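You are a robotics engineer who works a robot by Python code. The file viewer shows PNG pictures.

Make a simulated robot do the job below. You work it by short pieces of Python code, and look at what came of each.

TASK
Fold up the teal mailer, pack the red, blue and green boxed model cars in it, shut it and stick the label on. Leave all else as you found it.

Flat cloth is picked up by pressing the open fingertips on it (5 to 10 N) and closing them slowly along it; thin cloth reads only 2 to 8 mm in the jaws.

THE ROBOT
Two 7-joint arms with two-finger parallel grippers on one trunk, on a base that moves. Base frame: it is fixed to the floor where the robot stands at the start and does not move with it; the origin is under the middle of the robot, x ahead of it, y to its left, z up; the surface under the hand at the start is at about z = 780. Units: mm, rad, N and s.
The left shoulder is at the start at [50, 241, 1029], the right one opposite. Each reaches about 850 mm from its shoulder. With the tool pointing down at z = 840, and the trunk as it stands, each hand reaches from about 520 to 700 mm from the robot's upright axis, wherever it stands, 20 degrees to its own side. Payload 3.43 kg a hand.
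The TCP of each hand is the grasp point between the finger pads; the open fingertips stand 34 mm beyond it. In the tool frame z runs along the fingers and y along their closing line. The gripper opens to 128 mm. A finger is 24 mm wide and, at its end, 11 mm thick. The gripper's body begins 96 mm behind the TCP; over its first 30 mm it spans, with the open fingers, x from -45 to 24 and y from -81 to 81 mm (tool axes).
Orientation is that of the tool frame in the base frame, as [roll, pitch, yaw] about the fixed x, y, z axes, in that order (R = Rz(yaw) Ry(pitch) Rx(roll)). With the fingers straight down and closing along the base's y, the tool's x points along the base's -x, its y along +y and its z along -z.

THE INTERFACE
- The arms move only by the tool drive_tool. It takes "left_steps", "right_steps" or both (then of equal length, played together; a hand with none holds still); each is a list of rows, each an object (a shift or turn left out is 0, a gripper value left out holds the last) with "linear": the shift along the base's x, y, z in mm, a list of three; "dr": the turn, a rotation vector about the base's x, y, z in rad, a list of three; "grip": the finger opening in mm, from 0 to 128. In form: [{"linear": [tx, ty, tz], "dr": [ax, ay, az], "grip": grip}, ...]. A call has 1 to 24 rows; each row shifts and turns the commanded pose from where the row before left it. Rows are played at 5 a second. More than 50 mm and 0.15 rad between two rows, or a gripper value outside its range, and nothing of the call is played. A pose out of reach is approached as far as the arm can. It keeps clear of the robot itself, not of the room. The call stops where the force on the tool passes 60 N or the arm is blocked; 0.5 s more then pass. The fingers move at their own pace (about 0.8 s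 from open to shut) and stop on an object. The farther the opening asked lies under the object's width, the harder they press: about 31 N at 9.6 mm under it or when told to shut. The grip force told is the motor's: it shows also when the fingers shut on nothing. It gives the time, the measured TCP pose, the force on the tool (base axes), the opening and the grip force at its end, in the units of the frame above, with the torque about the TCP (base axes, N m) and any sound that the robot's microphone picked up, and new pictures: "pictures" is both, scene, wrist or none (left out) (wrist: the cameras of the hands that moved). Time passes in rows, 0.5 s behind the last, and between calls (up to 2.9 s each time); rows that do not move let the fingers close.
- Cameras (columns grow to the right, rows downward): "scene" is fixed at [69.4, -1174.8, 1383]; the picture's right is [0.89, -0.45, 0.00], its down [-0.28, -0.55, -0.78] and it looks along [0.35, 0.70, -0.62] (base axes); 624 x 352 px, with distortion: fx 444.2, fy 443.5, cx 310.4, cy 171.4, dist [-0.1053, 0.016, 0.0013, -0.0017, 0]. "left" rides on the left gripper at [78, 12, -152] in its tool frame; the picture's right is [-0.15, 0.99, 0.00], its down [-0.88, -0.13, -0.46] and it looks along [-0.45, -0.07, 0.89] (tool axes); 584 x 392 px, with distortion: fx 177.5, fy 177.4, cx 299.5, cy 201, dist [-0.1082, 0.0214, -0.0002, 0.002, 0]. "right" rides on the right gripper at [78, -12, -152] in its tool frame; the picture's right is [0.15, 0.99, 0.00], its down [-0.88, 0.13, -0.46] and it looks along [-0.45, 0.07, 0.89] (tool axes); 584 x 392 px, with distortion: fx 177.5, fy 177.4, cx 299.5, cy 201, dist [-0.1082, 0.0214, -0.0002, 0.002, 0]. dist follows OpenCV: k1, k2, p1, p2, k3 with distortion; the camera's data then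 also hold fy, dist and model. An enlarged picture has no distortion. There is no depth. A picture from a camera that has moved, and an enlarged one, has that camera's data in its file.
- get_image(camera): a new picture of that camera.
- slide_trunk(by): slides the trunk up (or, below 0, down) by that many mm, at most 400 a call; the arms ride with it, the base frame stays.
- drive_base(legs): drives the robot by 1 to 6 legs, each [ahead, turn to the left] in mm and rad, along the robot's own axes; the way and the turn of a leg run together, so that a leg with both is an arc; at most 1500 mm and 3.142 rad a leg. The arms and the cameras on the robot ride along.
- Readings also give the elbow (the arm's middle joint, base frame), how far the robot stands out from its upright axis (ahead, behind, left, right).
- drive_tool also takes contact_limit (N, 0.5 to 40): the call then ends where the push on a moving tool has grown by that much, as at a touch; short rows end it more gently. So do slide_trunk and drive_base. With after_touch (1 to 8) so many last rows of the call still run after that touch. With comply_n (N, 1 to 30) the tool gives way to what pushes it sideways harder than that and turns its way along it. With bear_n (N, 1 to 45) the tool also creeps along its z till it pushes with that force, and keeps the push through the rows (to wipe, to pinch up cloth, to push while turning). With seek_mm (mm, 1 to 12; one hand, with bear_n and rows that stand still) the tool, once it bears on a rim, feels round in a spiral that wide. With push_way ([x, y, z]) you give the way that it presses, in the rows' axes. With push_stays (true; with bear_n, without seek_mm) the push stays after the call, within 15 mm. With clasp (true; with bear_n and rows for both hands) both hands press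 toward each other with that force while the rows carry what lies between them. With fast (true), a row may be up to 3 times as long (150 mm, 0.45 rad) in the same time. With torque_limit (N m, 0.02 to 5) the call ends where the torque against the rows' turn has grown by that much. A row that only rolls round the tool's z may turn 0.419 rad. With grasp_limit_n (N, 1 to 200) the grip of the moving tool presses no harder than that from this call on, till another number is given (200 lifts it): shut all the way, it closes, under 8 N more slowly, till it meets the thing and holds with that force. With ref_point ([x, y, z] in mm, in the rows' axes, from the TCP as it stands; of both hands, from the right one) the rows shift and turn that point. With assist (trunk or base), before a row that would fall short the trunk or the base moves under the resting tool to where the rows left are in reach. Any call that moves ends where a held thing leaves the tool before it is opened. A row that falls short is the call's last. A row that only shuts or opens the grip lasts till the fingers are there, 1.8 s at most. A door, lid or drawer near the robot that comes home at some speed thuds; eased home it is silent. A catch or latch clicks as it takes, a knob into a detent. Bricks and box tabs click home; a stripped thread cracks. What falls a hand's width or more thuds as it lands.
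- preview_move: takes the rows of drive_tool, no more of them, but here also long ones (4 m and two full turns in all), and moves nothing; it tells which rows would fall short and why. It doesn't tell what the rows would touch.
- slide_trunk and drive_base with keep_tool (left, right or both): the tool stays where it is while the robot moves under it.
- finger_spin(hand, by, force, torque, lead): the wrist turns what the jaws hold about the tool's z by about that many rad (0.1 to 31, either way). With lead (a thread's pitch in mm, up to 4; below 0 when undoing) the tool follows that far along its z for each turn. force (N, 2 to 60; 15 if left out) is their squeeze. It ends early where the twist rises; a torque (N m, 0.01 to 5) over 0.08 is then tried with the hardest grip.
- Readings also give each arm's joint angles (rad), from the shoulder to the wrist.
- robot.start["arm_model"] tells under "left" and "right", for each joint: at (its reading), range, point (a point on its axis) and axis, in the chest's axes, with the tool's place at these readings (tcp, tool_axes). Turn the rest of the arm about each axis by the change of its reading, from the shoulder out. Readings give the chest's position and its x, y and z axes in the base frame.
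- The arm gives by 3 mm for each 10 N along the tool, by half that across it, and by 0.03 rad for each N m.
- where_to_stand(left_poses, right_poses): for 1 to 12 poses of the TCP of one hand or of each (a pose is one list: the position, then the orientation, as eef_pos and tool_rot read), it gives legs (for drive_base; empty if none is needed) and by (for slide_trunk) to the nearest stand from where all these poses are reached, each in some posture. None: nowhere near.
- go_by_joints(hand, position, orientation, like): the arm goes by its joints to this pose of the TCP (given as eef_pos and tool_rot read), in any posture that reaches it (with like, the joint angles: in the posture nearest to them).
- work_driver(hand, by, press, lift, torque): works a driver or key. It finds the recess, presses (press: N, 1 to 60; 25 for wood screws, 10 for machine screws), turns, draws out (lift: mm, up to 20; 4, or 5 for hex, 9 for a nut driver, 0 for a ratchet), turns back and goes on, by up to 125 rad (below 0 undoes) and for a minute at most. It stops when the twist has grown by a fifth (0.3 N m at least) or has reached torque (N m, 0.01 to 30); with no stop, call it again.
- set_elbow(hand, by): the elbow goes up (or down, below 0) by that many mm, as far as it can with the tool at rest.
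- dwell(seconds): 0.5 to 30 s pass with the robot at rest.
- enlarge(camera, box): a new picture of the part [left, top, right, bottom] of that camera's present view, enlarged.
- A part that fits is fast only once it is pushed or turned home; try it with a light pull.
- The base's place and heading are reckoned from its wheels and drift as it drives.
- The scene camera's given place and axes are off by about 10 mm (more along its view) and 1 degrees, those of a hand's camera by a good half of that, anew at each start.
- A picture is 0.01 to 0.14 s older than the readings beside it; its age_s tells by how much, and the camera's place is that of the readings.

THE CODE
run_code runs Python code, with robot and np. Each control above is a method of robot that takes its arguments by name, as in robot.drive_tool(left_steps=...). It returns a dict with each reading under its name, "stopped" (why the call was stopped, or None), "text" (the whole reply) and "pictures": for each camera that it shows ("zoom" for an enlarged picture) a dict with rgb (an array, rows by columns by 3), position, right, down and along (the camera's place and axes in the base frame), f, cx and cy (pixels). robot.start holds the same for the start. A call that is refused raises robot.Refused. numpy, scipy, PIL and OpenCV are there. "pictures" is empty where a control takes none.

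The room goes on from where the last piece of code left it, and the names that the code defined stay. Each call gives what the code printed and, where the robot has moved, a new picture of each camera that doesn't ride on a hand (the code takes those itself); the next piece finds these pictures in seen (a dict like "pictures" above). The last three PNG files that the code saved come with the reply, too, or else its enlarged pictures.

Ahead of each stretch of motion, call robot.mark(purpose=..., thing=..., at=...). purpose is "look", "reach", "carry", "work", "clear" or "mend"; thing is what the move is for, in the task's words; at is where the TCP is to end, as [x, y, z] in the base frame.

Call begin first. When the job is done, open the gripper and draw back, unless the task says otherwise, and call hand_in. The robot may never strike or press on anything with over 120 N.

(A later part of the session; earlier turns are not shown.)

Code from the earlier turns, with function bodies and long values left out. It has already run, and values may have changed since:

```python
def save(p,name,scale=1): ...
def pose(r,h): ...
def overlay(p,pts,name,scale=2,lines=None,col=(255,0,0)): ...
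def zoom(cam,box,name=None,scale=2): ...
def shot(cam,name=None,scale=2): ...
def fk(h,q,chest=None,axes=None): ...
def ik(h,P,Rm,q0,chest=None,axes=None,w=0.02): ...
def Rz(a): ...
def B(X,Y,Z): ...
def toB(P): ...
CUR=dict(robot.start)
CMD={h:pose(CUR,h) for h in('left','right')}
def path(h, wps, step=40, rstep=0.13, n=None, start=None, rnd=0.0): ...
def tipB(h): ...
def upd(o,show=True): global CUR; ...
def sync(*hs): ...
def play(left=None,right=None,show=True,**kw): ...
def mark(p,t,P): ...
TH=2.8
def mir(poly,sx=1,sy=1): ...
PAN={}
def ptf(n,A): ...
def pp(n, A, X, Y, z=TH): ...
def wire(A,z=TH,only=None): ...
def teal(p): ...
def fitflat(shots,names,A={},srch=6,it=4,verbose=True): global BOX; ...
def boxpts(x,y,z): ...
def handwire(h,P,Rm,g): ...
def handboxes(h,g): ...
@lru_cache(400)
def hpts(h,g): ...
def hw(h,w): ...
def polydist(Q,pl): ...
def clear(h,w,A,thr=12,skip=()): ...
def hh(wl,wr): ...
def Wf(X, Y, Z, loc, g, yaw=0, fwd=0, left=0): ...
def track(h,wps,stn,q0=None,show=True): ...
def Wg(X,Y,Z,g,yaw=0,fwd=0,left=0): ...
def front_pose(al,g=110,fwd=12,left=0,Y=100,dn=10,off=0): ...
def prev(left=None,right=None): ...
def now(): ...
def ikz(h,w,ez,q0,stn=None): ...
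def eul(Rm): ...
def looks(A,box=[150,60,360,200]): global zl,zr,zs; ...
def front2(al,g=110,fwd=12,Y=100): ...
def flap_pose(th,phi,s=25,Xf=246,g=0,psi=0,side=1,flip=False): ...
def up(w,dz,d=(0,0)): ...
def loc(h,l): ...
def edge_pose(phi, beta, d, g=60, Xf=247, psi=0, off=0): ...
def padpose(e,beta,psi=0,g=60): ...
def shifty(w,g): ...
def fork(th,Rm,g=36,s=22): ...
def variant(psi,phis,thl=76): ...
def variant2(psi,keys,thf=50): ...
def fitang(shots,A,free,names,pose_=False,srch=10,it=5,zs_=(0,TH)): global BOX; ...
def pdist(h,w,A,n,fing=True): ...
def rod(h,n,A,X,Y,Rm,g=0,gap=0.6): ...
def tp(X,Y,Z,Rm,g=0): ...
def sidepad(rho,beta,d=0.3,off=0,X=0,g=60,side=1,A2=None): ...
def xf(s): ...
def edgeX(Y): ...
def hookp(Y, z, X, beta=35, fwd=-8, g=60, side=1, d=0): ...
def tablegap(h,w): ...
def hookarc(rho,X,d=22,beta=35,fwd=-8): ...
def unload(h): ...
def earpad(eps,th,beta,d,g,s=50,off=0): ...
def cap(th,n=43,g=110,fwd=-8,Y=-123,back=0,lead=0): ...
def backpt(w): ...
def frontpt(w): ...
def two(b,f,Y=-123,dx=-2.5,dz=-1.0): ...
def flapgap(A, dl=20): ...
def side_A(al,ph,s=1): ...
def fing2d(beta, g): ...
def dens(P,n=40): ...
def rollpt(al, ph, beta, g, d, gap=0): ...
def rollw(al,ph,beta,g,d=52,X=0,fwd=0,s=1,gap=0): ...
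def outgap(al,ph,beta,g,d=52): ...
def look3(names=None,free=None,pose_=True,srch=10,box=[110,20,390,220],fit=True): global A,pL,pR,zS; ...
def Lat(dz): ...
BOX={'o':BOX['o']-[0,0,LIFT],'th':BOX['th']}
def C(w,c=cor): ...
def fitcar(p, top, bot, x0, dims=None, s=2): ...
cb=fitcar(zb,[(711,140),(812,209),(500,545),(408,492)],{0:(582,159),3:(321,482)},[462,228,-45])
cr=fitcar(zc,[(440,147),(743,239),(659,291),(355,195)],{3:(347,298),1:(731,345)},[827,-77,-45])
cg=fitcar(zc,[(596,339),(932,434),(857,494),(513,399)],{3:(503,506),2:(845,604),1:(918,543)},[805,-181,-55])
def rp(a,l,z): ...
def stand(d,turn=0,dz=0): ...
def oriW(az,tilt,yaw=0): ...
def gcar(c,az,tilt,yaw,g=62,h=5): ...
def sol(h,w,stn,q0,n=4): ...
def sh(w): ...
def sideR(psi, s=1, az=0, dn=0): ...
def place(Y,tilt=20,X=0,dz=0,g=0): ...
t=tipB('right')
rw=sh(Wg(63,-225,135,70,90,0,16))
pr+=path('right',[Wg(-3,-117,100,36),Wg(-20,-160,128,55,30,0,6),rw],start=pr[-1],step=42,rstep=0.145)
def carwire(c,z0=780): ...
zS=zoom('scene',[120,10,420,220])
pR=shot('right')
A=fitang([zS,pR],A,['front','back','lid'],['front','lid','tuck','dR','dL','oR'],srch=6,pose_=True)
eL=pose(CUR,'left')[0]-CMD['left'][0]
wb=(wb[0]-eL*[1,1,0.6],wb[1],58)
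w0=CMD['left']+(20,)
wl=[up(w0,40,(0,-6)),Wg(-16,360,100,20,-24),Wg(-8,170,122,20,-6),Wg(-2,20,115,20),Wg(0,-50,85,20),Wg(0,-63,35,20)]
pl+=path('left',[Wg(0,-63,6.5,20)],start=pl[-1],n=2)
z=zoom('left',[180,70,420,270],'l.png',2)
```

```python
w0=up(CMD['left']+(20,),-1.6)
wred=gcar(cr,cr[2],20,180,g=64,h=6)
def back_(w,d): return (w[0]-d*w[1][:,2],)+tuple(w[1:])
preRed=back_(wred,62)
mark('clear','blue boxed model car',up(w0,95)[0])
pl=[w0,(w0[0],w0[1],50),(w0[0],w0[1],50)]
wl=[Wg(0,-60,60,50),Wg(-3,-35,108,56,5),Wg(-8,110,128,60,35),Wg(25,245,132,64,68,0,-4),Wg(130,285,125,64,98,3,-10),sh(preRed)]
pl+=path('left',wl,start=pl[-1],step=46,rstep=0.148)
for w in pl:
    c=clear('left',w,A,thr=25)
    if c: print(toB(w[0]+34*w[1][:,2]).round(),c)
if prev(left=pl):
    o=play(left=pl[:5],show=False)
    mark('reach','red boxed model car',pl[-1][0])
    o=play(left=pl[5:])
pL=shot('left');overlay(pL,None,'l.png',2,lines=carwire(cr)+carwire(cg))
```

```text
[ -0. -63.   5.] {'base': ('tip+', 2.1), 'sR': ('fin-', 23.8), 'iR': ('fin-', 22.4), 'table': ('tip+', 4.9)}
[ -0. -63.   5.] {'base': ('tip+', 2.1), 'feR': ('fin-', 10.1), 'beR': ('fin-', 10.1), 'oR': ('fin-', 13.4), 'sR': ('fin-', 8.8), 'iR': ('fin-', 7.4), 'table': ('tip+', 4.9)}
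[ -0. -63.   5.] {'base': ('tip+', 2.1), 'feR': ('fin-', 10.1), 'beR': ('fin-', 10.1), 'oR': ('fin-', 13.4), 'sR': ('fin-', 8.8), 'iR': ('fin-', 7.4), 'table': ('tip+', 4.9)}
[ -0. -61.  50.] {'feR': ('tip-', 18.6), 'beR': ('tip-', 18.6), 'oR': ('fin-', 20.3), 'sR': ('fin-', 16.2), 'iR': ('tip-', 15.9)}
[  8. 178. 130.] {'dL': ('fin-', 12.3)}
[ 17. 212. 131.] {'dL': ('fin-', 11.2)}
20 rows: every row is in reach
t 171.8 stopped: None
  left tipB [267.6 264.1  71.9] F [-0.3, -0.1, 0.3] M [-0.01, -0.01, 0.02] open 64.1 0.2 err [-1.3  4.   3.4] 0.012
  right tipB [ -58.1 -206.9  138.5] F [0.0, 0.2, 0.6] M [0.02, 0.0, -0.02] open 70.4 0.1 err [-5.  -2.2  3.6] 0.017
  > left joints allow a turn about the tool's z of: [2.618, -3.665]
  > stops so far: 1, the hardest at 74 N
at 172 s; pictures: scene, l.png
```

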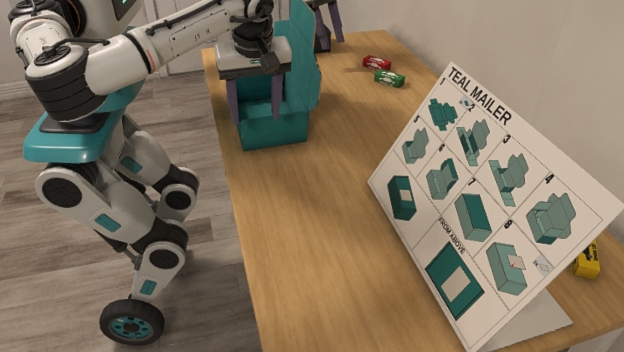

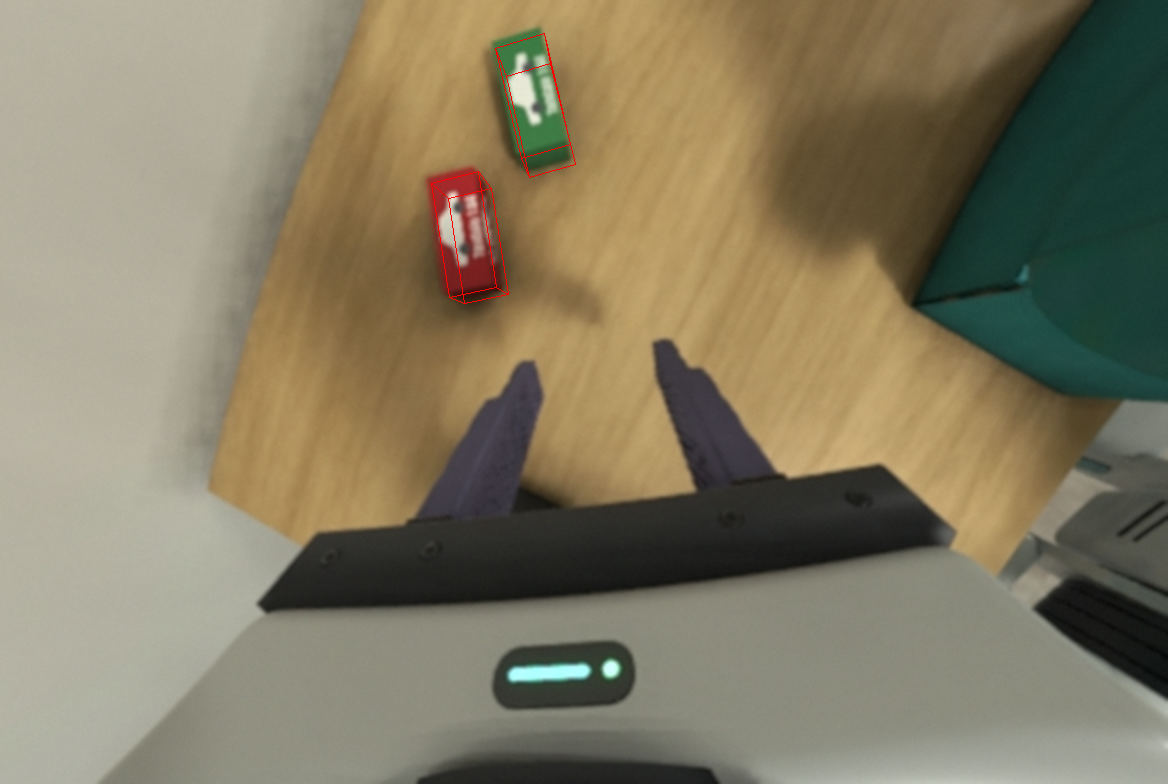

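```python
z0=zoom('left',[180,0,340,170])
mark('reach','red boxed model car',preRed[0])
o=robot.drive_base(legs=[[120.0,0.0]]);upd(o);print(o.get('robot x, y, heading'),o.get('chest position'))
for h in('left','right'): CMD[h]=pose(CUR,h)
z=zoom('left',[200,30,400,260]);overlay(z,None,'l.png',2,lines=carwire(cr)+carwire(cg))
pR=shot('right');overlay(pR,None,'r.png',2,lines=wire(A))
zS=zoom('scene',[120,10,420,220]);overlay(zS,None,'s.png',2,lines=wire(A)+handwire('right',*pose(CUR,'right'),70)[:48])
```

```text
t 173.2 stopped: None
  left tipB [385.3 238.3  71.7] F [0.4, -0.6, 0.4] M [0.03, 0.02, 0.0] open 64.1 0.0 err [109.9 -42.4   3.3] 0.01
  right tipB [  58.5 -231.4  136.5] F [0.1, 0.3, -0.6] M [-0.03, 0.04, 0.01] open 70.4 0.0 err [105.4 -47.    1.6] 0.016
  > stops so far: 1, the hardest at 74 N
[114.0, -43.7, -0.383] [110.8, -45.0, 1113.5]
at 173 s; pictures: scene, l.png, r.png, s.png
```

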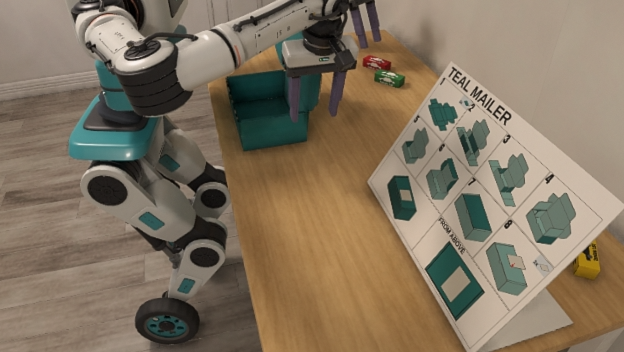

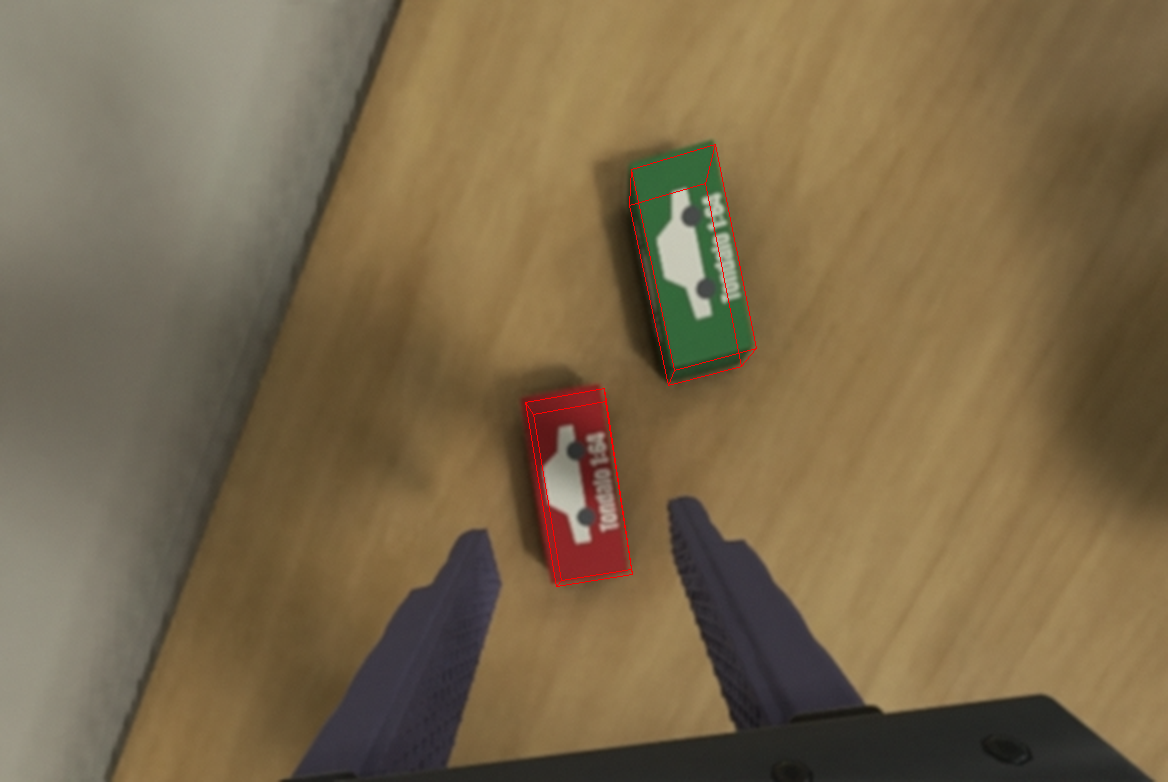

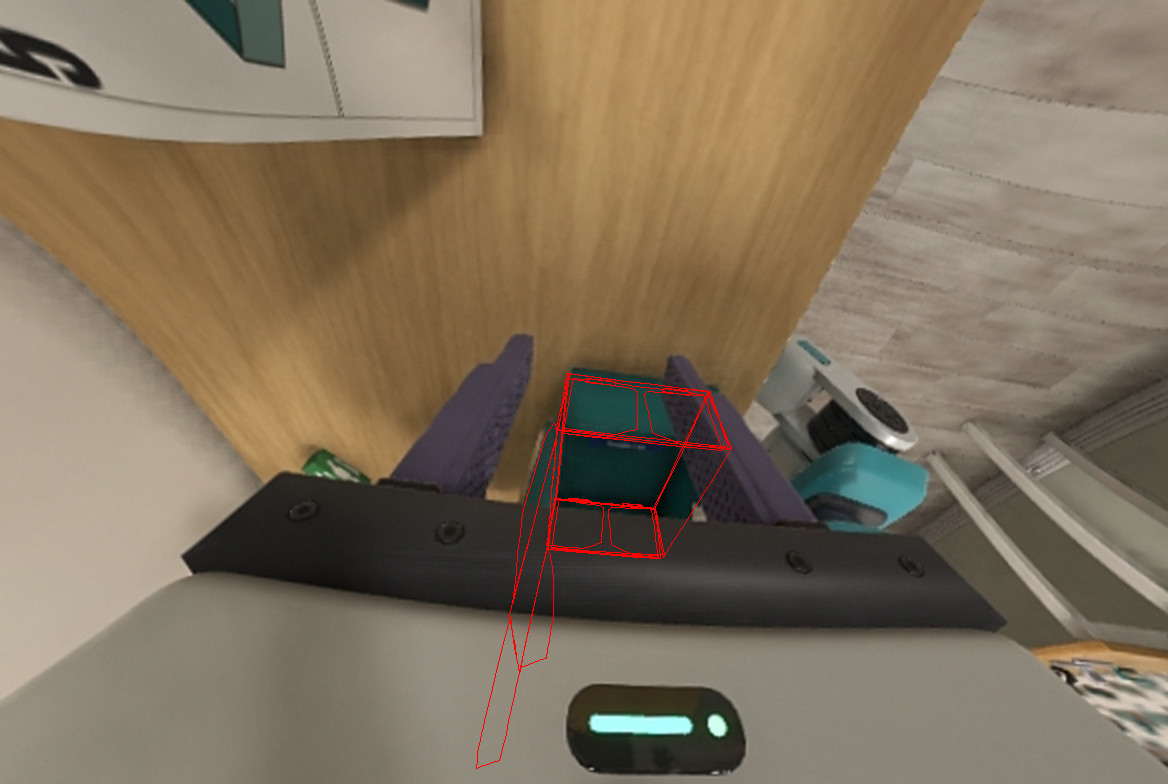

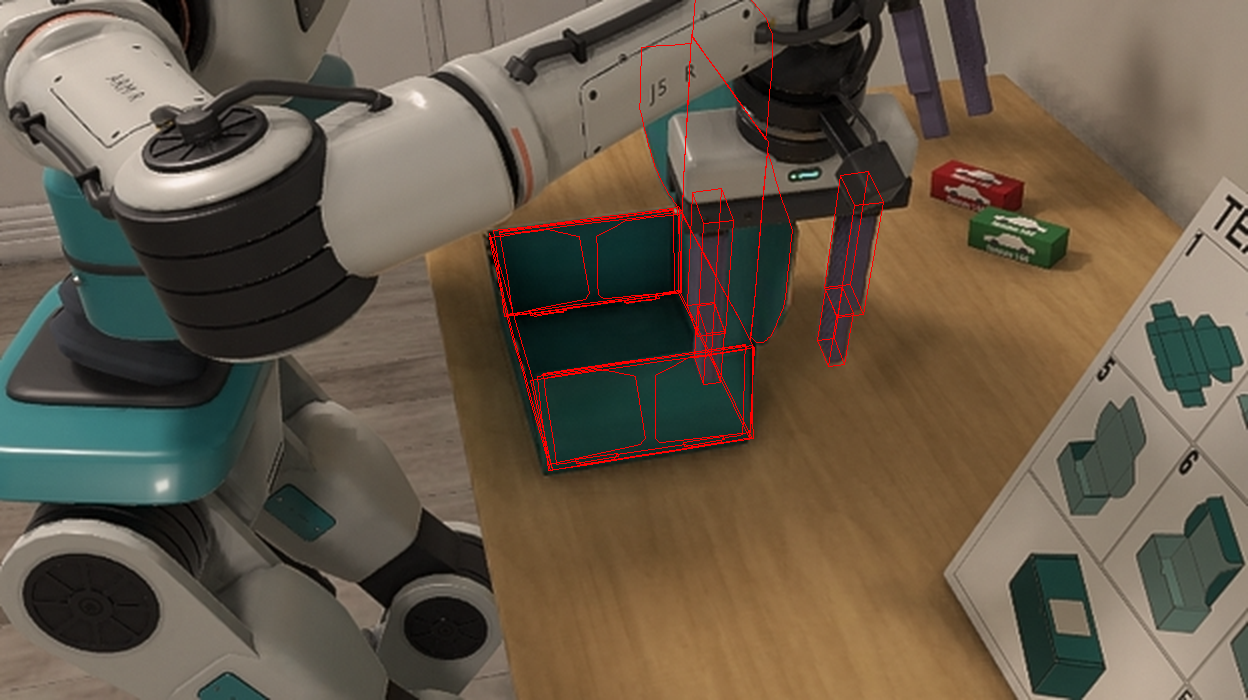

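```python
wred=gcar(cr,cr[2],20,180,g=58,h=6)
pl=path('left',[wred],n=3)+[(wred[0],wred[1],20)]*4
if prev(left=pl):
    mark('reach','red boxed model car',pl[-1][0])
    o=play(left=pl)
z=zoom('left',[200,30,400,260]);overlay(z,None,'l.png',2,lines=carwire(cr)+carwire(cg))
print(pose(CUR,'left')[0]+34*pose(CUR,'left')[1][:,2],CUR['left_joint angles'],CUR['left_elbow'])
```

```text
7 rows: every row is in reach
t 176.3 stopped: None
  left tipB [398.7 221.1   9.3] F [-0.4, 0.7, -0.4] M [-0.02, 0.03, -0.01] open 35.2 17.7 err [-0.1  1.9 -0.9] 0.009
  right tipB [  58.8 -231.4  136.7] F [0.6, 0.2, 0.5] M [0.02, -0.03, 0.01] open 70.4 0.1 err [ 0.3 -0.1  0.2] 0.002
  > left_mean force: [0.1, -0.11, 0.26]
  > right_mean force: [-0.14, 0.1, 0.17]
  > left joints allow a turn about the tool's z of: [2.443, -3.665]
  > stops so far: 1, the hardest at 74 N
[827.8 -78.  789.3] [1.614, 0.518, -1.977, 0.89, -1.114, 0.988, -0.511] [556.8, 181.9, 1117.9]
at 176 s; pictures: scene, l.png
```

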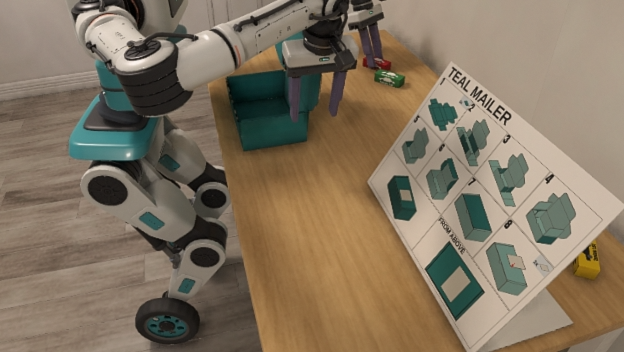

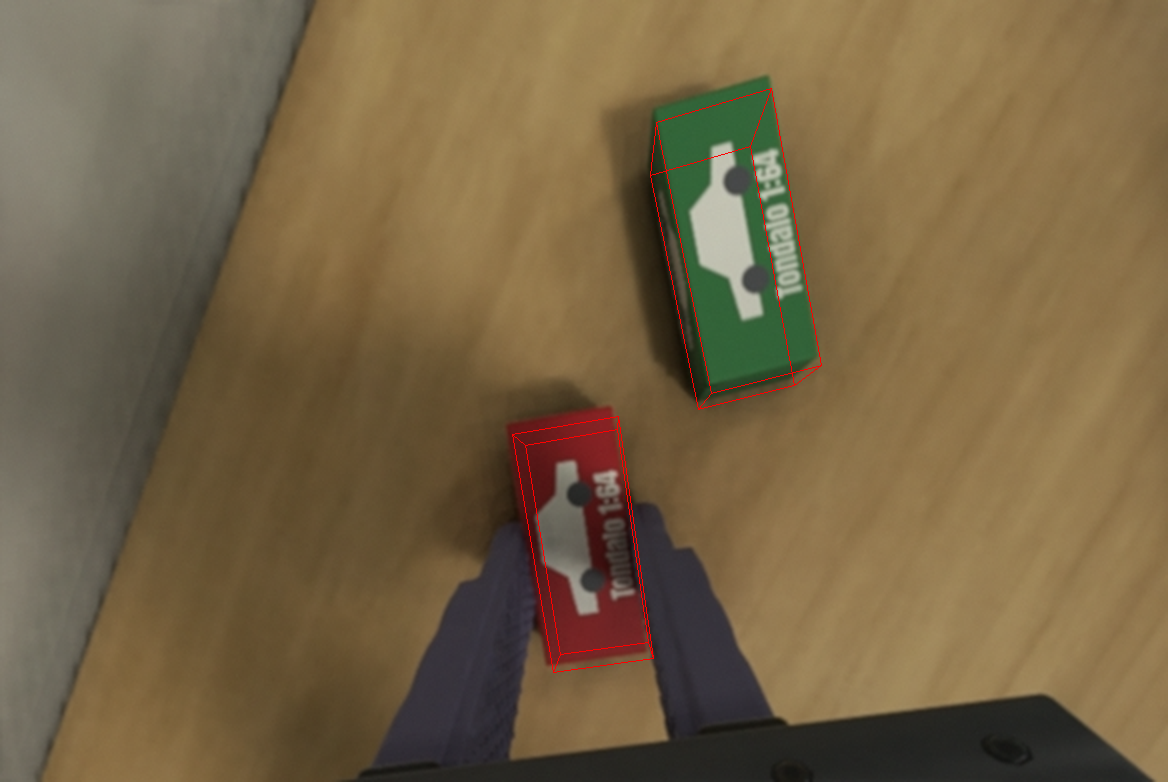

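```python
def Wt(X,Y,Z,az,tilt,g): return tp(X,Y,Z,oriW(BOX['th']+az,tilt,180),g)
def carpts(w,rel):
    P,Rm=w[:2];return rel@Rm.T+P
def carrel(c):
    P,Rm=pose(CUR,'left');G=np.array([[x,y,z] for x in np.linspace(-42,42,9) for y in(-18,0,18) for z in(0,26)])@Rz(c[2]).T+[c[0],c[1],780];return (G-P)@Rm
def pclear(Xw,A,thr=20):
    Xb=toB(Xw);out={}
    for n in PAN:
        Ti=np.linalg.inv(ptf(n,A));Q=Xb@Ti[:3,:3].T+Ti[:3,3]
        d=np.hypot(polydist(Q[:,:2],PAN[n][3]),np.maximum(np.abs(Q[:,2]-TH/2)-TH/2,0)).min()
        if d<thr: out[n]=round(float(d),1)
    return out
def armclear(h,wps,thr=95):
    q=np.array(CUR[h+'_joint angles']);S=now();res=[]
    for w in wps:
        q,e1,e2=ik(h,w[0],w[1],q,*S);pts=fk(h,q,*S)[2]
        seg=np.vstack([np.linspace(pts[1],pts[3],8),np.linspace(pts[3],pts[5],10)])
        res.append((q.round(2).tolist(),round(e1,1),pclear(seg,A,thr)))
    return res
rel=carrel(cr)
a0=cr[2]-BOX['th'];t0=tipB('left')
zg=t0[2]+2.8
def inway(Y,g=20): return [Wt(230,268,112,-38,10,g),Wt(70,268,132,-18,0,g),Wt(-5,222,134,-4,1,g),Wt(-22,150,128,0,13,g),Wt(-16,Y+22,112,0,20,g),Wt(-8,Y,60,0,20,g),Wt(-2,Y,zg+14,0,20,g)]
wl=[Wt(t0[0]-14,t0[1]+16,55,a0,20,20)]+inway(60)
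pl=path('left',wl,step=44);pl+=path('left',[Wt(0,60,zg+1.5,0,20,20)],start=pl[-1],n=2)
for w,r in zip(pl,armclear('left',pl)): print(toB(w[0]+34*w[1][:,2]).round(),clear('left',(w[0],w[1],36),A,thr=22),pclear(carpts(w,rel),A,22),r)
prev(left=pl)
```

```text
[387. 235.  49.] {} {} ([1.72, 0.6, -1.99, 1.03, -1.14, 1.03, -0.45], np.float64(0.0), {})
[350. 244.  68.] {} {} ([1.83, 0.7, -2.05, 1.27, -1.21, 1.04, -0.23], np.float64(0.0), {})
[310. 252.  83.] {} {} ([1.93, 0.77, -2.1, 1.47, -1.27, 1.07, -0.01], np.float64(0.0), {})
[269. 260.  98.] {} {} ([2.03, 0.82, -2.14, 1.65, -1.31, 1.13, 0.18], np.float64(0.0), {})
[227. 268. 112.] {} {} ([2.12, 0.87, -2.16, 1.8, -1.32, 1.2, 0.36], np.float64(0.0), {})
[183. 268. 118.] {} {} ([2.19, 0.89, -2.17, 1.94, -1.31, 1.25, 0.56], np.float64(0.0), {})
[138. 268. 123.] {} {} ([2.25, 0.91, -2.18, 2.06, -1.28, 1.29, 0.75], np.float64(0.0), {})
[ 94. 268. 129.] {} {} ([2.3, 0.91, -2.18, 2.18, -1.23, 1.32, 0.94], np.float64(0.0), {})
[ 53. 257. 132.] {} {} ([2.34, 0.88, -2.16, 2.28, -1.19, 1.31, 1.16], np.float64(0.0), {})
[ 16. 235. 133.] {} {} ([2.37, 0.79, -2.13, 2.38, -1.15, 1.24, 1.44], np.float64(0.0), {})
[ -9. 204. 132.] {} {} ([2.4, 0.63, -2.07, 2.44, -1.16, 1.15, 1.72], np.float64(0.0), {})
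[-19. 162. 129.] {} {} ([2.42, 0.39, -2.0, 2.45, -1.23, 1.07, 2.02], np.float64(0.0), {})
[-19. 120. 121.] {} {} ([2.42, 0.17, -1.97, 2.38, -1.3, 1.04, 2.2], np.float64(0.0), {})
[-15.  80. 108.] {} {} ([2.41, -0.01, -1.96, 2.27, -1.35, 1.03, 2.3], np.float64(0.0), {})
[-9. 64. 68.] {'sL': ('tip-', 21.2), 'iL': ('tip-', 19.8)} {} ([2.33, -0.13, -2.04, 2.21, -1.46, 0.97, 2.38], np.float64(0.0), {})
[-2. 60. 26.] {'base': ('tip+', 19.2), 'feL': ('fin-', 20.1), 'sL': ('fin-', 18.8), 'iL': ('fin-', 17.4)} {'base': 13.7} ([2.24, -0.21, -2.15, 2.17, -1.59, 0.92, 2.47], np.float64(0.0), {})
[-1. 60. 20.] {'base': ('tip+', 13.0), 'feL': ('fin-', 20.1), 'sL': ('fin-', 18.8), 'iL': ('fin-', 17.4), 'table': ('tip+', 15.8)} {'base': 7.5} ([2.22, -0.22, -2.16, 2.16, -1.61, 0.91, 2.48], np.float64(0.0), {})
[-0. 60. 14.] {'base': ('tip+', 6.7), 'feL': ('fin-', 20.1), 'beL': ('fin-', 21.8), 'sL': ('fin-', 18.8), 'iL': ('fin-', 17.4), 'table': ('tip+', 9.5)} {'base': 1.2} ([2.21, -0.23, -2.18, 2.16, -1.63, 0.9, 2.5], np.float64(0.0), {})
18 rows: every row is in reach
at 176 s; pictures: scene
```

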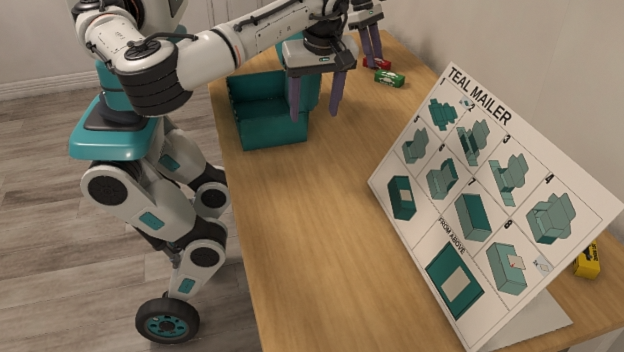

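```python
mark('carry','red boxed model car',pl[-1][0])
o=play(left=pl)
print(CUR['left_joint angles'],CUR['left_elbow'],zg)
pL=shot('left');pR=shot('right');zS=zoom('scene',[120,10,420,220])
overlay(pL,None,'l.png',2,lines=wire(A));save(zS,'s.png',2)
```

```text
t 180.4 stopped: None
  left tipB [ 0.2 58.6 14.8] F [0.5, 0.6, -0.1] M [0.01, 0.0, 0.0] open 35.2 18.2 err [ 0.  -1.4  1.2] 0.002
  right tipB [  58.8 -231.5  136.5] F [0.4, 0.0, -0.1] M [0.02, 0.01, 0.03] open 70.4 0.0 err [ 0.3 -0.2  0. ] 0.0
  > left joints allow a turn about the tool's z of: [2.967, -0.524]
  > stops so far: 1, the hardest at 74 N
[2.126, -0.171, -2.138, 2.157, -1.679, 1.005, 2.484] [465.9, -4.0, 1265.6] 12.108716000372329
at 180 s; pictures: scene, l.png, s.png
```

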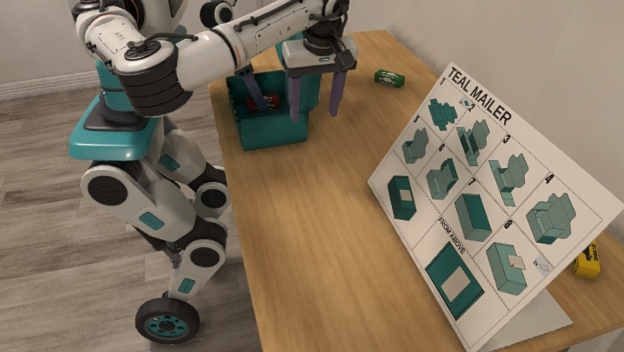

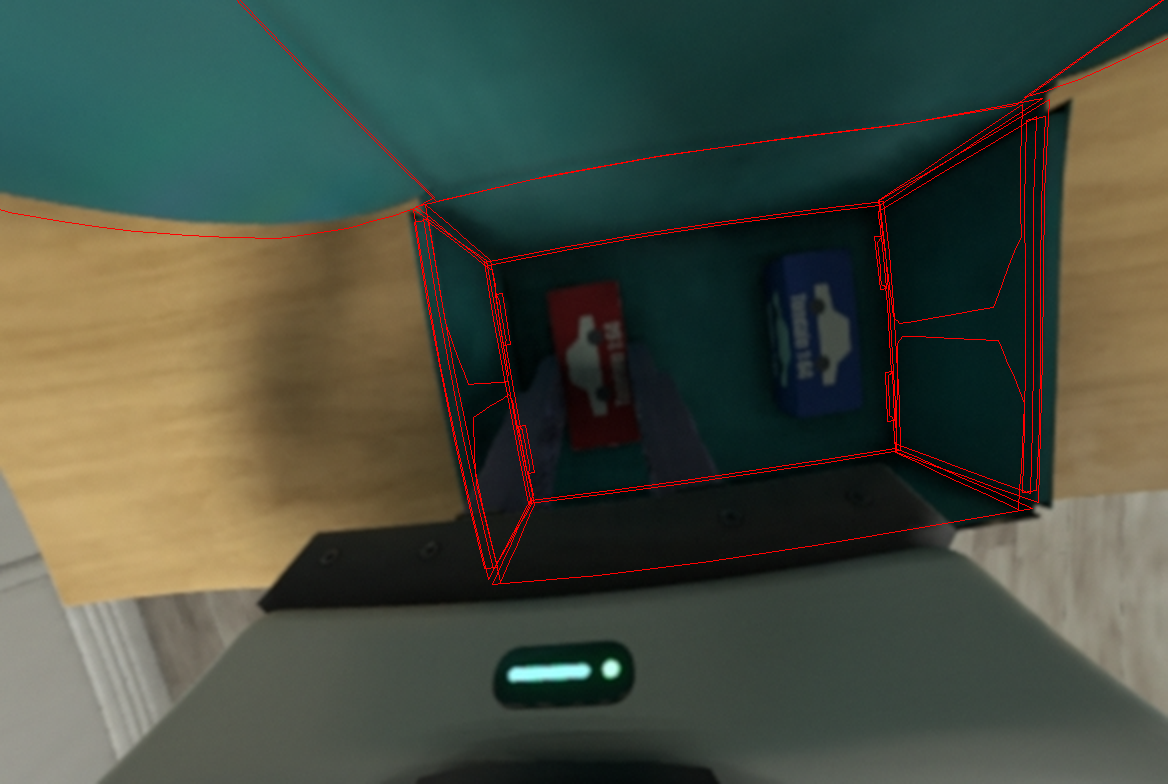

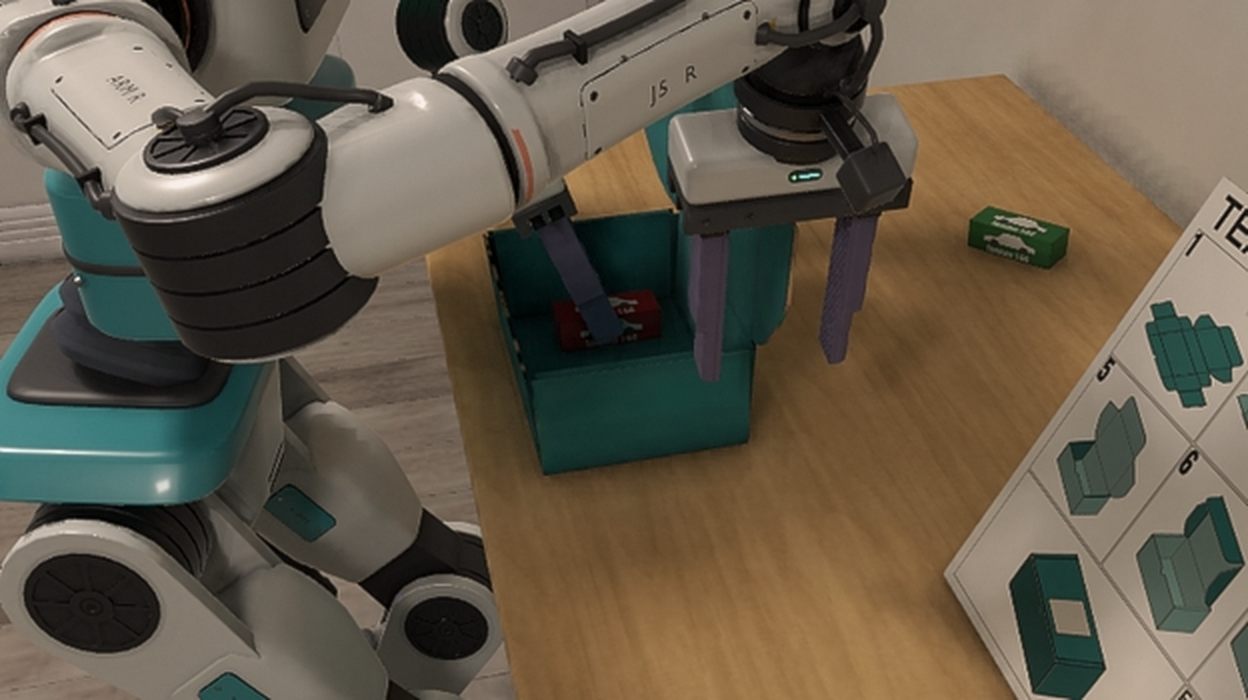

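```python
BOXs=dict(BOX)
A=fitang([pL,pR],A,['front','back','lid','dL'],['front','back','dL','oR','oL','sR','sL'],srch=8,pose_=True)
overlay(pL,None,'l2.png',2,lines=wire(A))
w0=up(CMD['left']+(20,),-2.8)
cg2=cg.copy();cg2[:2]+=Rz(cg[2])[:2,:2]@[2.5,0]
wgr=gcar(cg2,cg2[2],20,180,g=64,h=6);preG=back_(wgr,55)
pl=[w0,(w0[0],w0[1],50),(w0[0],w0[1],50)]
wl=[Wt(-10,59,62,0,20,50),Wt(-16,80,108,0,20,50),Wt(-22,150,124,0,13,50),Wt(-5,228,126,-4,1,52),Wt(70,268,122,-18,0,58),Wt(220,240,100,-38,10,64),preG]
pl+=path('left',wl,start=pl[-1],step=46)
for w,r in zip(pl,armclear('left',pl)):
    c=clear('left',w,A,thr=20)
    if c or r[2] or r[1]>0.5: print(toB(w[0]+34*w[1][:,2]).round(),c,r)
if prev(left=pl):
    mark('clear','red boxed model car',pl[4][0])
    o=play(left=pl[:5],show=False)
    mark('reach','green boxed model car',pl[-1][0])
    o=play(left=pl[5:])
z=zoom('left',[200,60,400,260]);overlay(z,None,'l.png',2,lines=carwire(cg2))
```

```text
51 pts med 0.11 {'front': 84.6, 'back': 84.7, 'dL': 13.6, 'lid': 4.5, 'tuck': 0.0, 'dR': 1.0, 'beL': 90.0, 'feL': 90.0, 'oL': 90.0, 'iL': 90.0, 'beR': 90.0, 'feR': 90.0, 'sL': 90.0, 'oR': 90.0, 'sR': 90.0, 'iR': 90.0} {'o': array([ 395.4, -224.8,  780. ]), 'th': np.float64(-10.339272273341681)}
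[ 1. 60. 11.] {'base': ('tip+', 3.9), 'table': ('tip+', 6.7)} ([2.12, -0.18, -2.14, 2.16, -1.69, 1.0, 2.49], np.float64(0.0), {})
[ 1. 60. 11.] {'base': ('tip+', 3.9), 'feL': ('fin-', 13.2), 'beL': ('fin-', 16.3), 'oL': ('fin-', 16.5), 'sL': ('fin-', 11.9), 'iL': ('fin-', 10.5), 'table': ('tip+', 6.7)} ([2.12, -0.18, -2.14, 2.16, -1.69, 1.0, 2.49], np.float64(0.0), {})
[ 1. 60. 11.] {'base': ('tip+', 3.9), 'feL': ('fin-', 13.2), 'beL': ('fin-', 16.3), 'oL': ('fin-', 16.5), 'sL': ('fin-', 11.9), 'iL': ('fin-', 10.5), 'table': ('tip+', 6.7)} ([2.12, -0.18, -2.14, 2.16, -1.69, 1.0, 2.49], np.float64(0.0), {})
[-8. 59. 53.] {'feL': ('fin-', 17.7), 'oL': ('fin-', 19.2), 'sL': ('fin-', 14.7), 'iL': ('fin-', 14.3)} ([2.2, -0.12, -2.03, 2.19, -1.56, 1.06, 2.42], np.float64(0.0), {})
[-14.  73.  93.] {'feL': ('tip-', 14.2), 'oL': ('tip-', 11.9), 'sL': ('tip-', 7.9), 'iL': ('tip-', 8.5)} ([2.28, -0.02, -1.94, 2.25, -1.45, 1.12, 2.36], np.float64(0.0), {})
19 rows: every row is in reach
t 185.6 stopped: None
  left tipB [388.7 125.5  61.5] F [-0.3, 0.3, 0.9] M [0.0, -0.04, 0.01] open 64.1 0.1 err [ 2.2 -1.2 -0.2] 0.006
  right tipB [  60.3 -231.2  136.8] F [-0.4, -0.7, -0.1] M [0.0, 0.0, 0.04] open 70.4 0.1 err [0.4 0.1 0.3] 0.002
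  > left joints allow a turn about the tool's z of: [2.793, -3.316]
  > stops so far: 1, the hardest at 74 N
at 186 s; pictures: scene, l2.png, l.png
```

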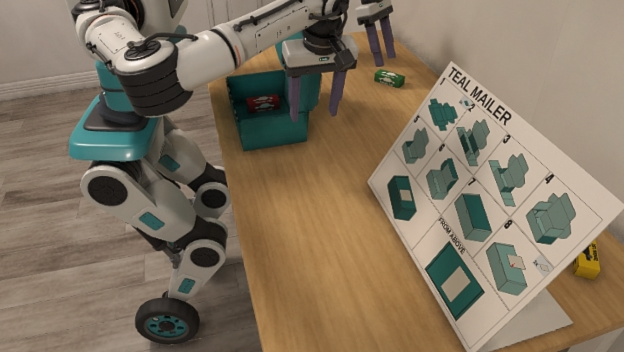

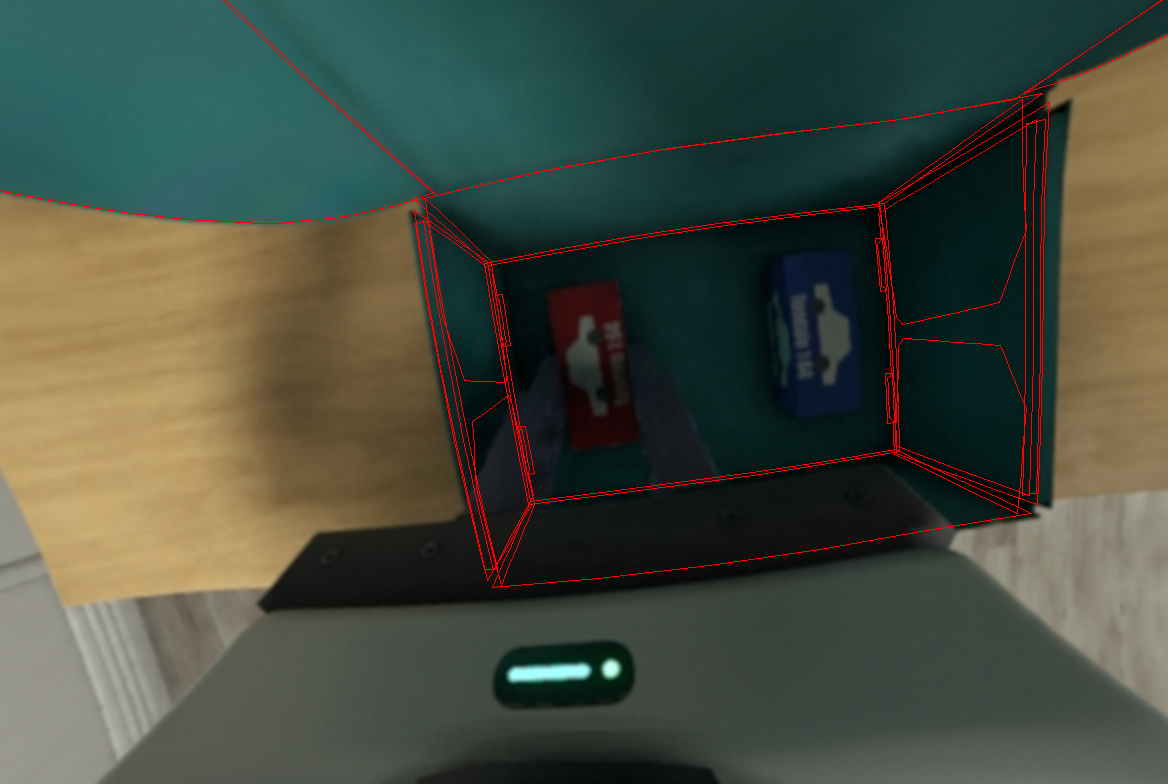

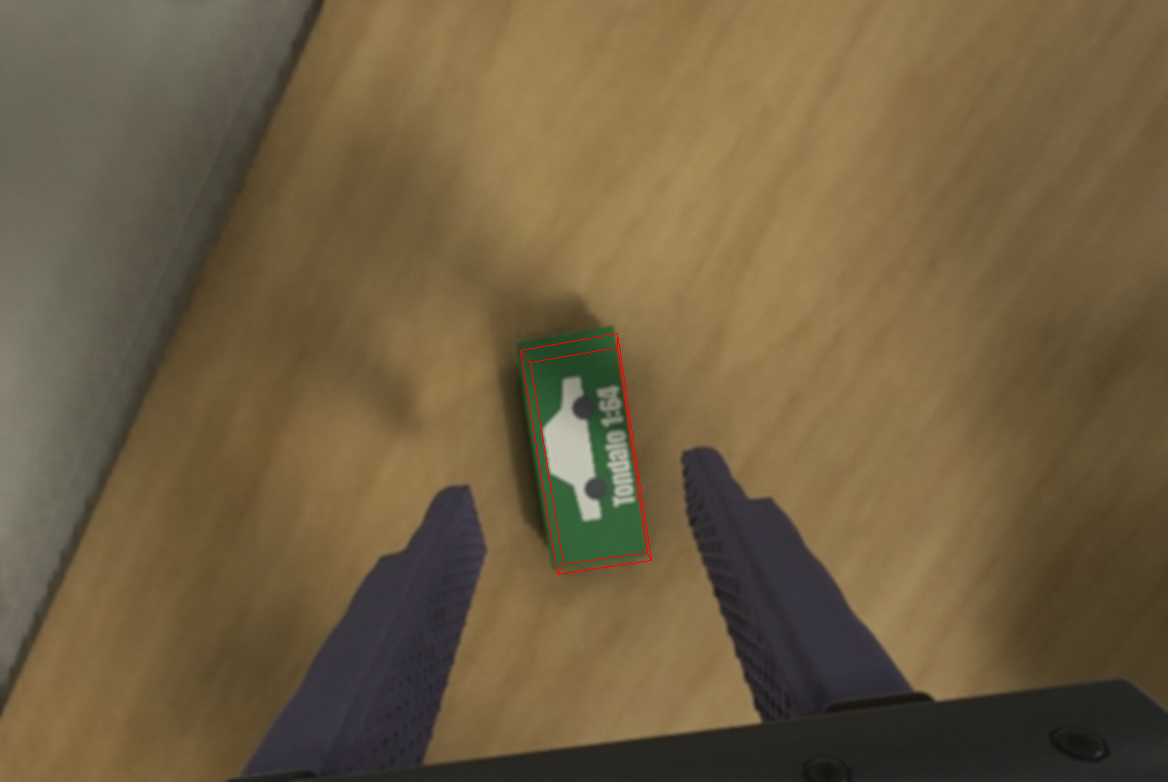

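```python
A['dL']=19;A['lid']=-1;A['back']=86
wgr=gcar(cg2,cg2[2],20,180,g=58,h=6)
pl=path('left',[wgr],n=3)+[(wgr[0],wgr[1],20)]*4
if prev(left=pl):
    mark('reach','green boxed model car',pl[-1][0])
    o=play(left=pl)
assert 33<CUR['left_opening']<37
rel=carrel(cg2);a0=cg2[2]-BOX['th'];t0=tipB('left');zg=t0[2]+2.8
wl=[Wt(t0[0]-16,t0[1]+18,52,a0,20,20),Wt(225,240,104,-36,10,20),Wt(70,268,132,-18,0,20),Wt(-5,222,134,-4,1,20),Wt(-22,150,128,0,13,20),Wt(-16,45,112,0,20,20),Wt(-8,2,70,0,20,20),Wt(-4,-1,zg+32,0,20,20)]
pl=path('left',wl,step=44)
for w,r in zip(pl,armclear('left',pl)):
    c=clear('left',(w[0],w[1],36),A,thr=20);c2=pclear(carpts(w,rel),A,20)
    if c or c2 or r[2] or r[1]>0.5: print(toB(w[0]+34*w[1][:,2]).round(),c,c2,r)
print(hh(pl[-1],(*CMD['right'],70)))
if prev(left=pl):
    mark('carry','green boxed model car',Wt(-2,-1,zg,0,20,20)[0])
    o=play(left=pl)
pL=shot('left');overlay(pL,None,'l.png',2,lines=wire(A))
```

```text
7 rows: every row is in reach
t 188.5 stopped: None
  left tipB [399.8 113.   10.3] F [-0.6, 0.1, -0.2] M [-0.02, -0.03, 0.03] open 35.2 17.4 err [1.6 1.3 0.1] 0.007
  right tipB [  60.2 -231.4  136.7] F [0.5, -0.8, 0.0] M [0.03, -0.01, -0.04] open 70.4 0.1 err [ 0.3 -0.1  0.2] 0.002
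  > left_mean force: [0.16, 0.03, 0.17]
  > right_mean force: [-0.46, -0.08, 0.17]
  > left joints allow a turn about the tool's z of: [2.618, -3.316]
  > stops so far: 1, the hardest at 74 N
(161, 'body', 'tip+')
18 rows: every row is in reach
t 192.6 stopped: None
  left tipB [-4.2 -2.4 46.6] F [-0.1, 0.4, 0.7] M [0.0, 0.0, 0.0] open 35.2 17.7 err [-0.4 -1.3  1.5] 0.004
  right tipB [  60.1 -231.3  136.9] F [-0.5, 0.1, 0.7] M [0.02, -0.03, -0.02] open 70.4 0.0 err [0.2 0.  0.4] 0.002
  > left joints allow a turn about the tool's z of: [5.236, -0.524]
  > stops so far: 1, the hardest at 74 N
at 193 s; pictures: scene, l.png
```

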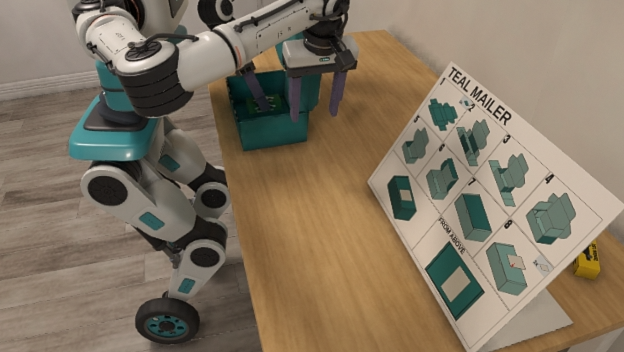

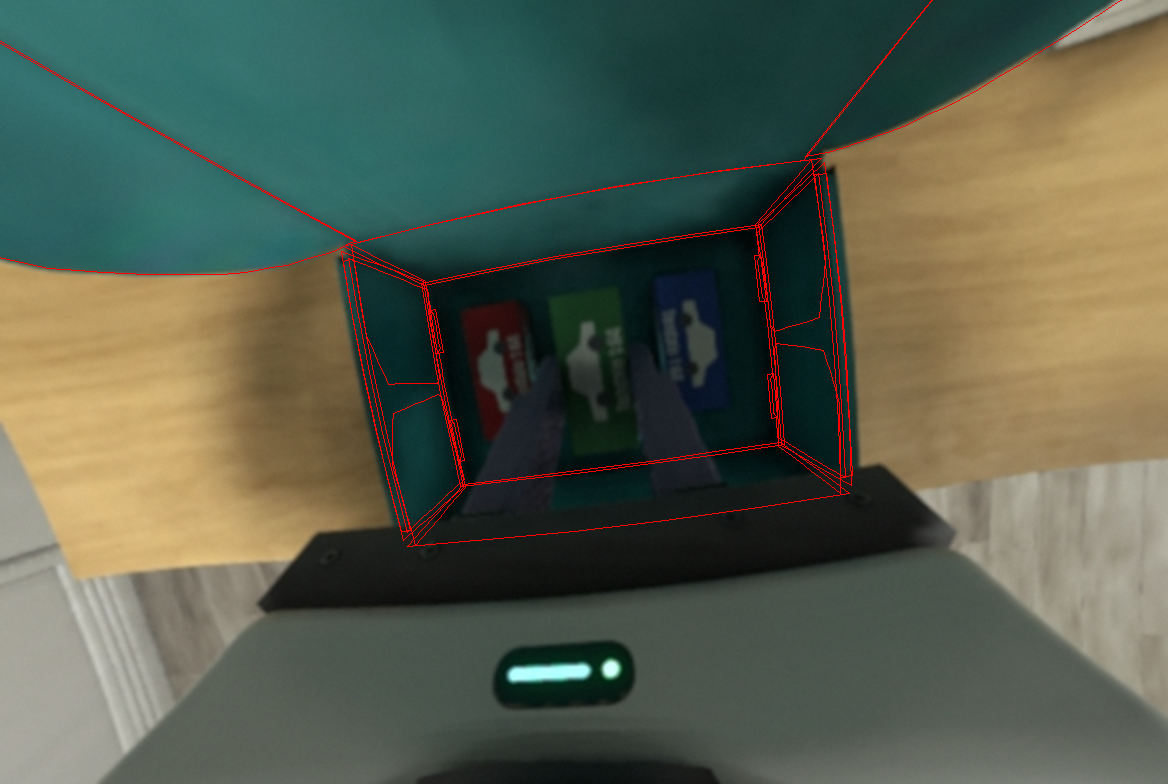

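```python
z=zoom('left',[150,60,450,280])
ls=[]
for s in(1,-1):
    for Y in(112.3,121.2): ls.append(np.array([B(x,s*Y,82.5) for x in np.linspace(-73,73,6)]))
ls+=carwire([*B(0,-61.3,0)[:2],BOX['th']],782.8)+carwire([*B(0,59,0)[:2],BOX['th']],782.8)
im=np.clip(np.asarray(z['rgb']).astype(float)/255,0,1)**0.6*255;z2={**z,'rgb':im}
overlay(z2,None,'l.png',2,lines=ls)
zr=zoom('right',[230,150,390,270]);zr2={**zr,'rgb':np.clip(np.asarray(zr['rgb'])/255,0,1)**0.7*255};overlay(zr2,None,'r.png',2,lines=ls[:4]+wire(A,only=['dR','front']))
```

```text
at 193 s; pictures: l.png, r.png
```

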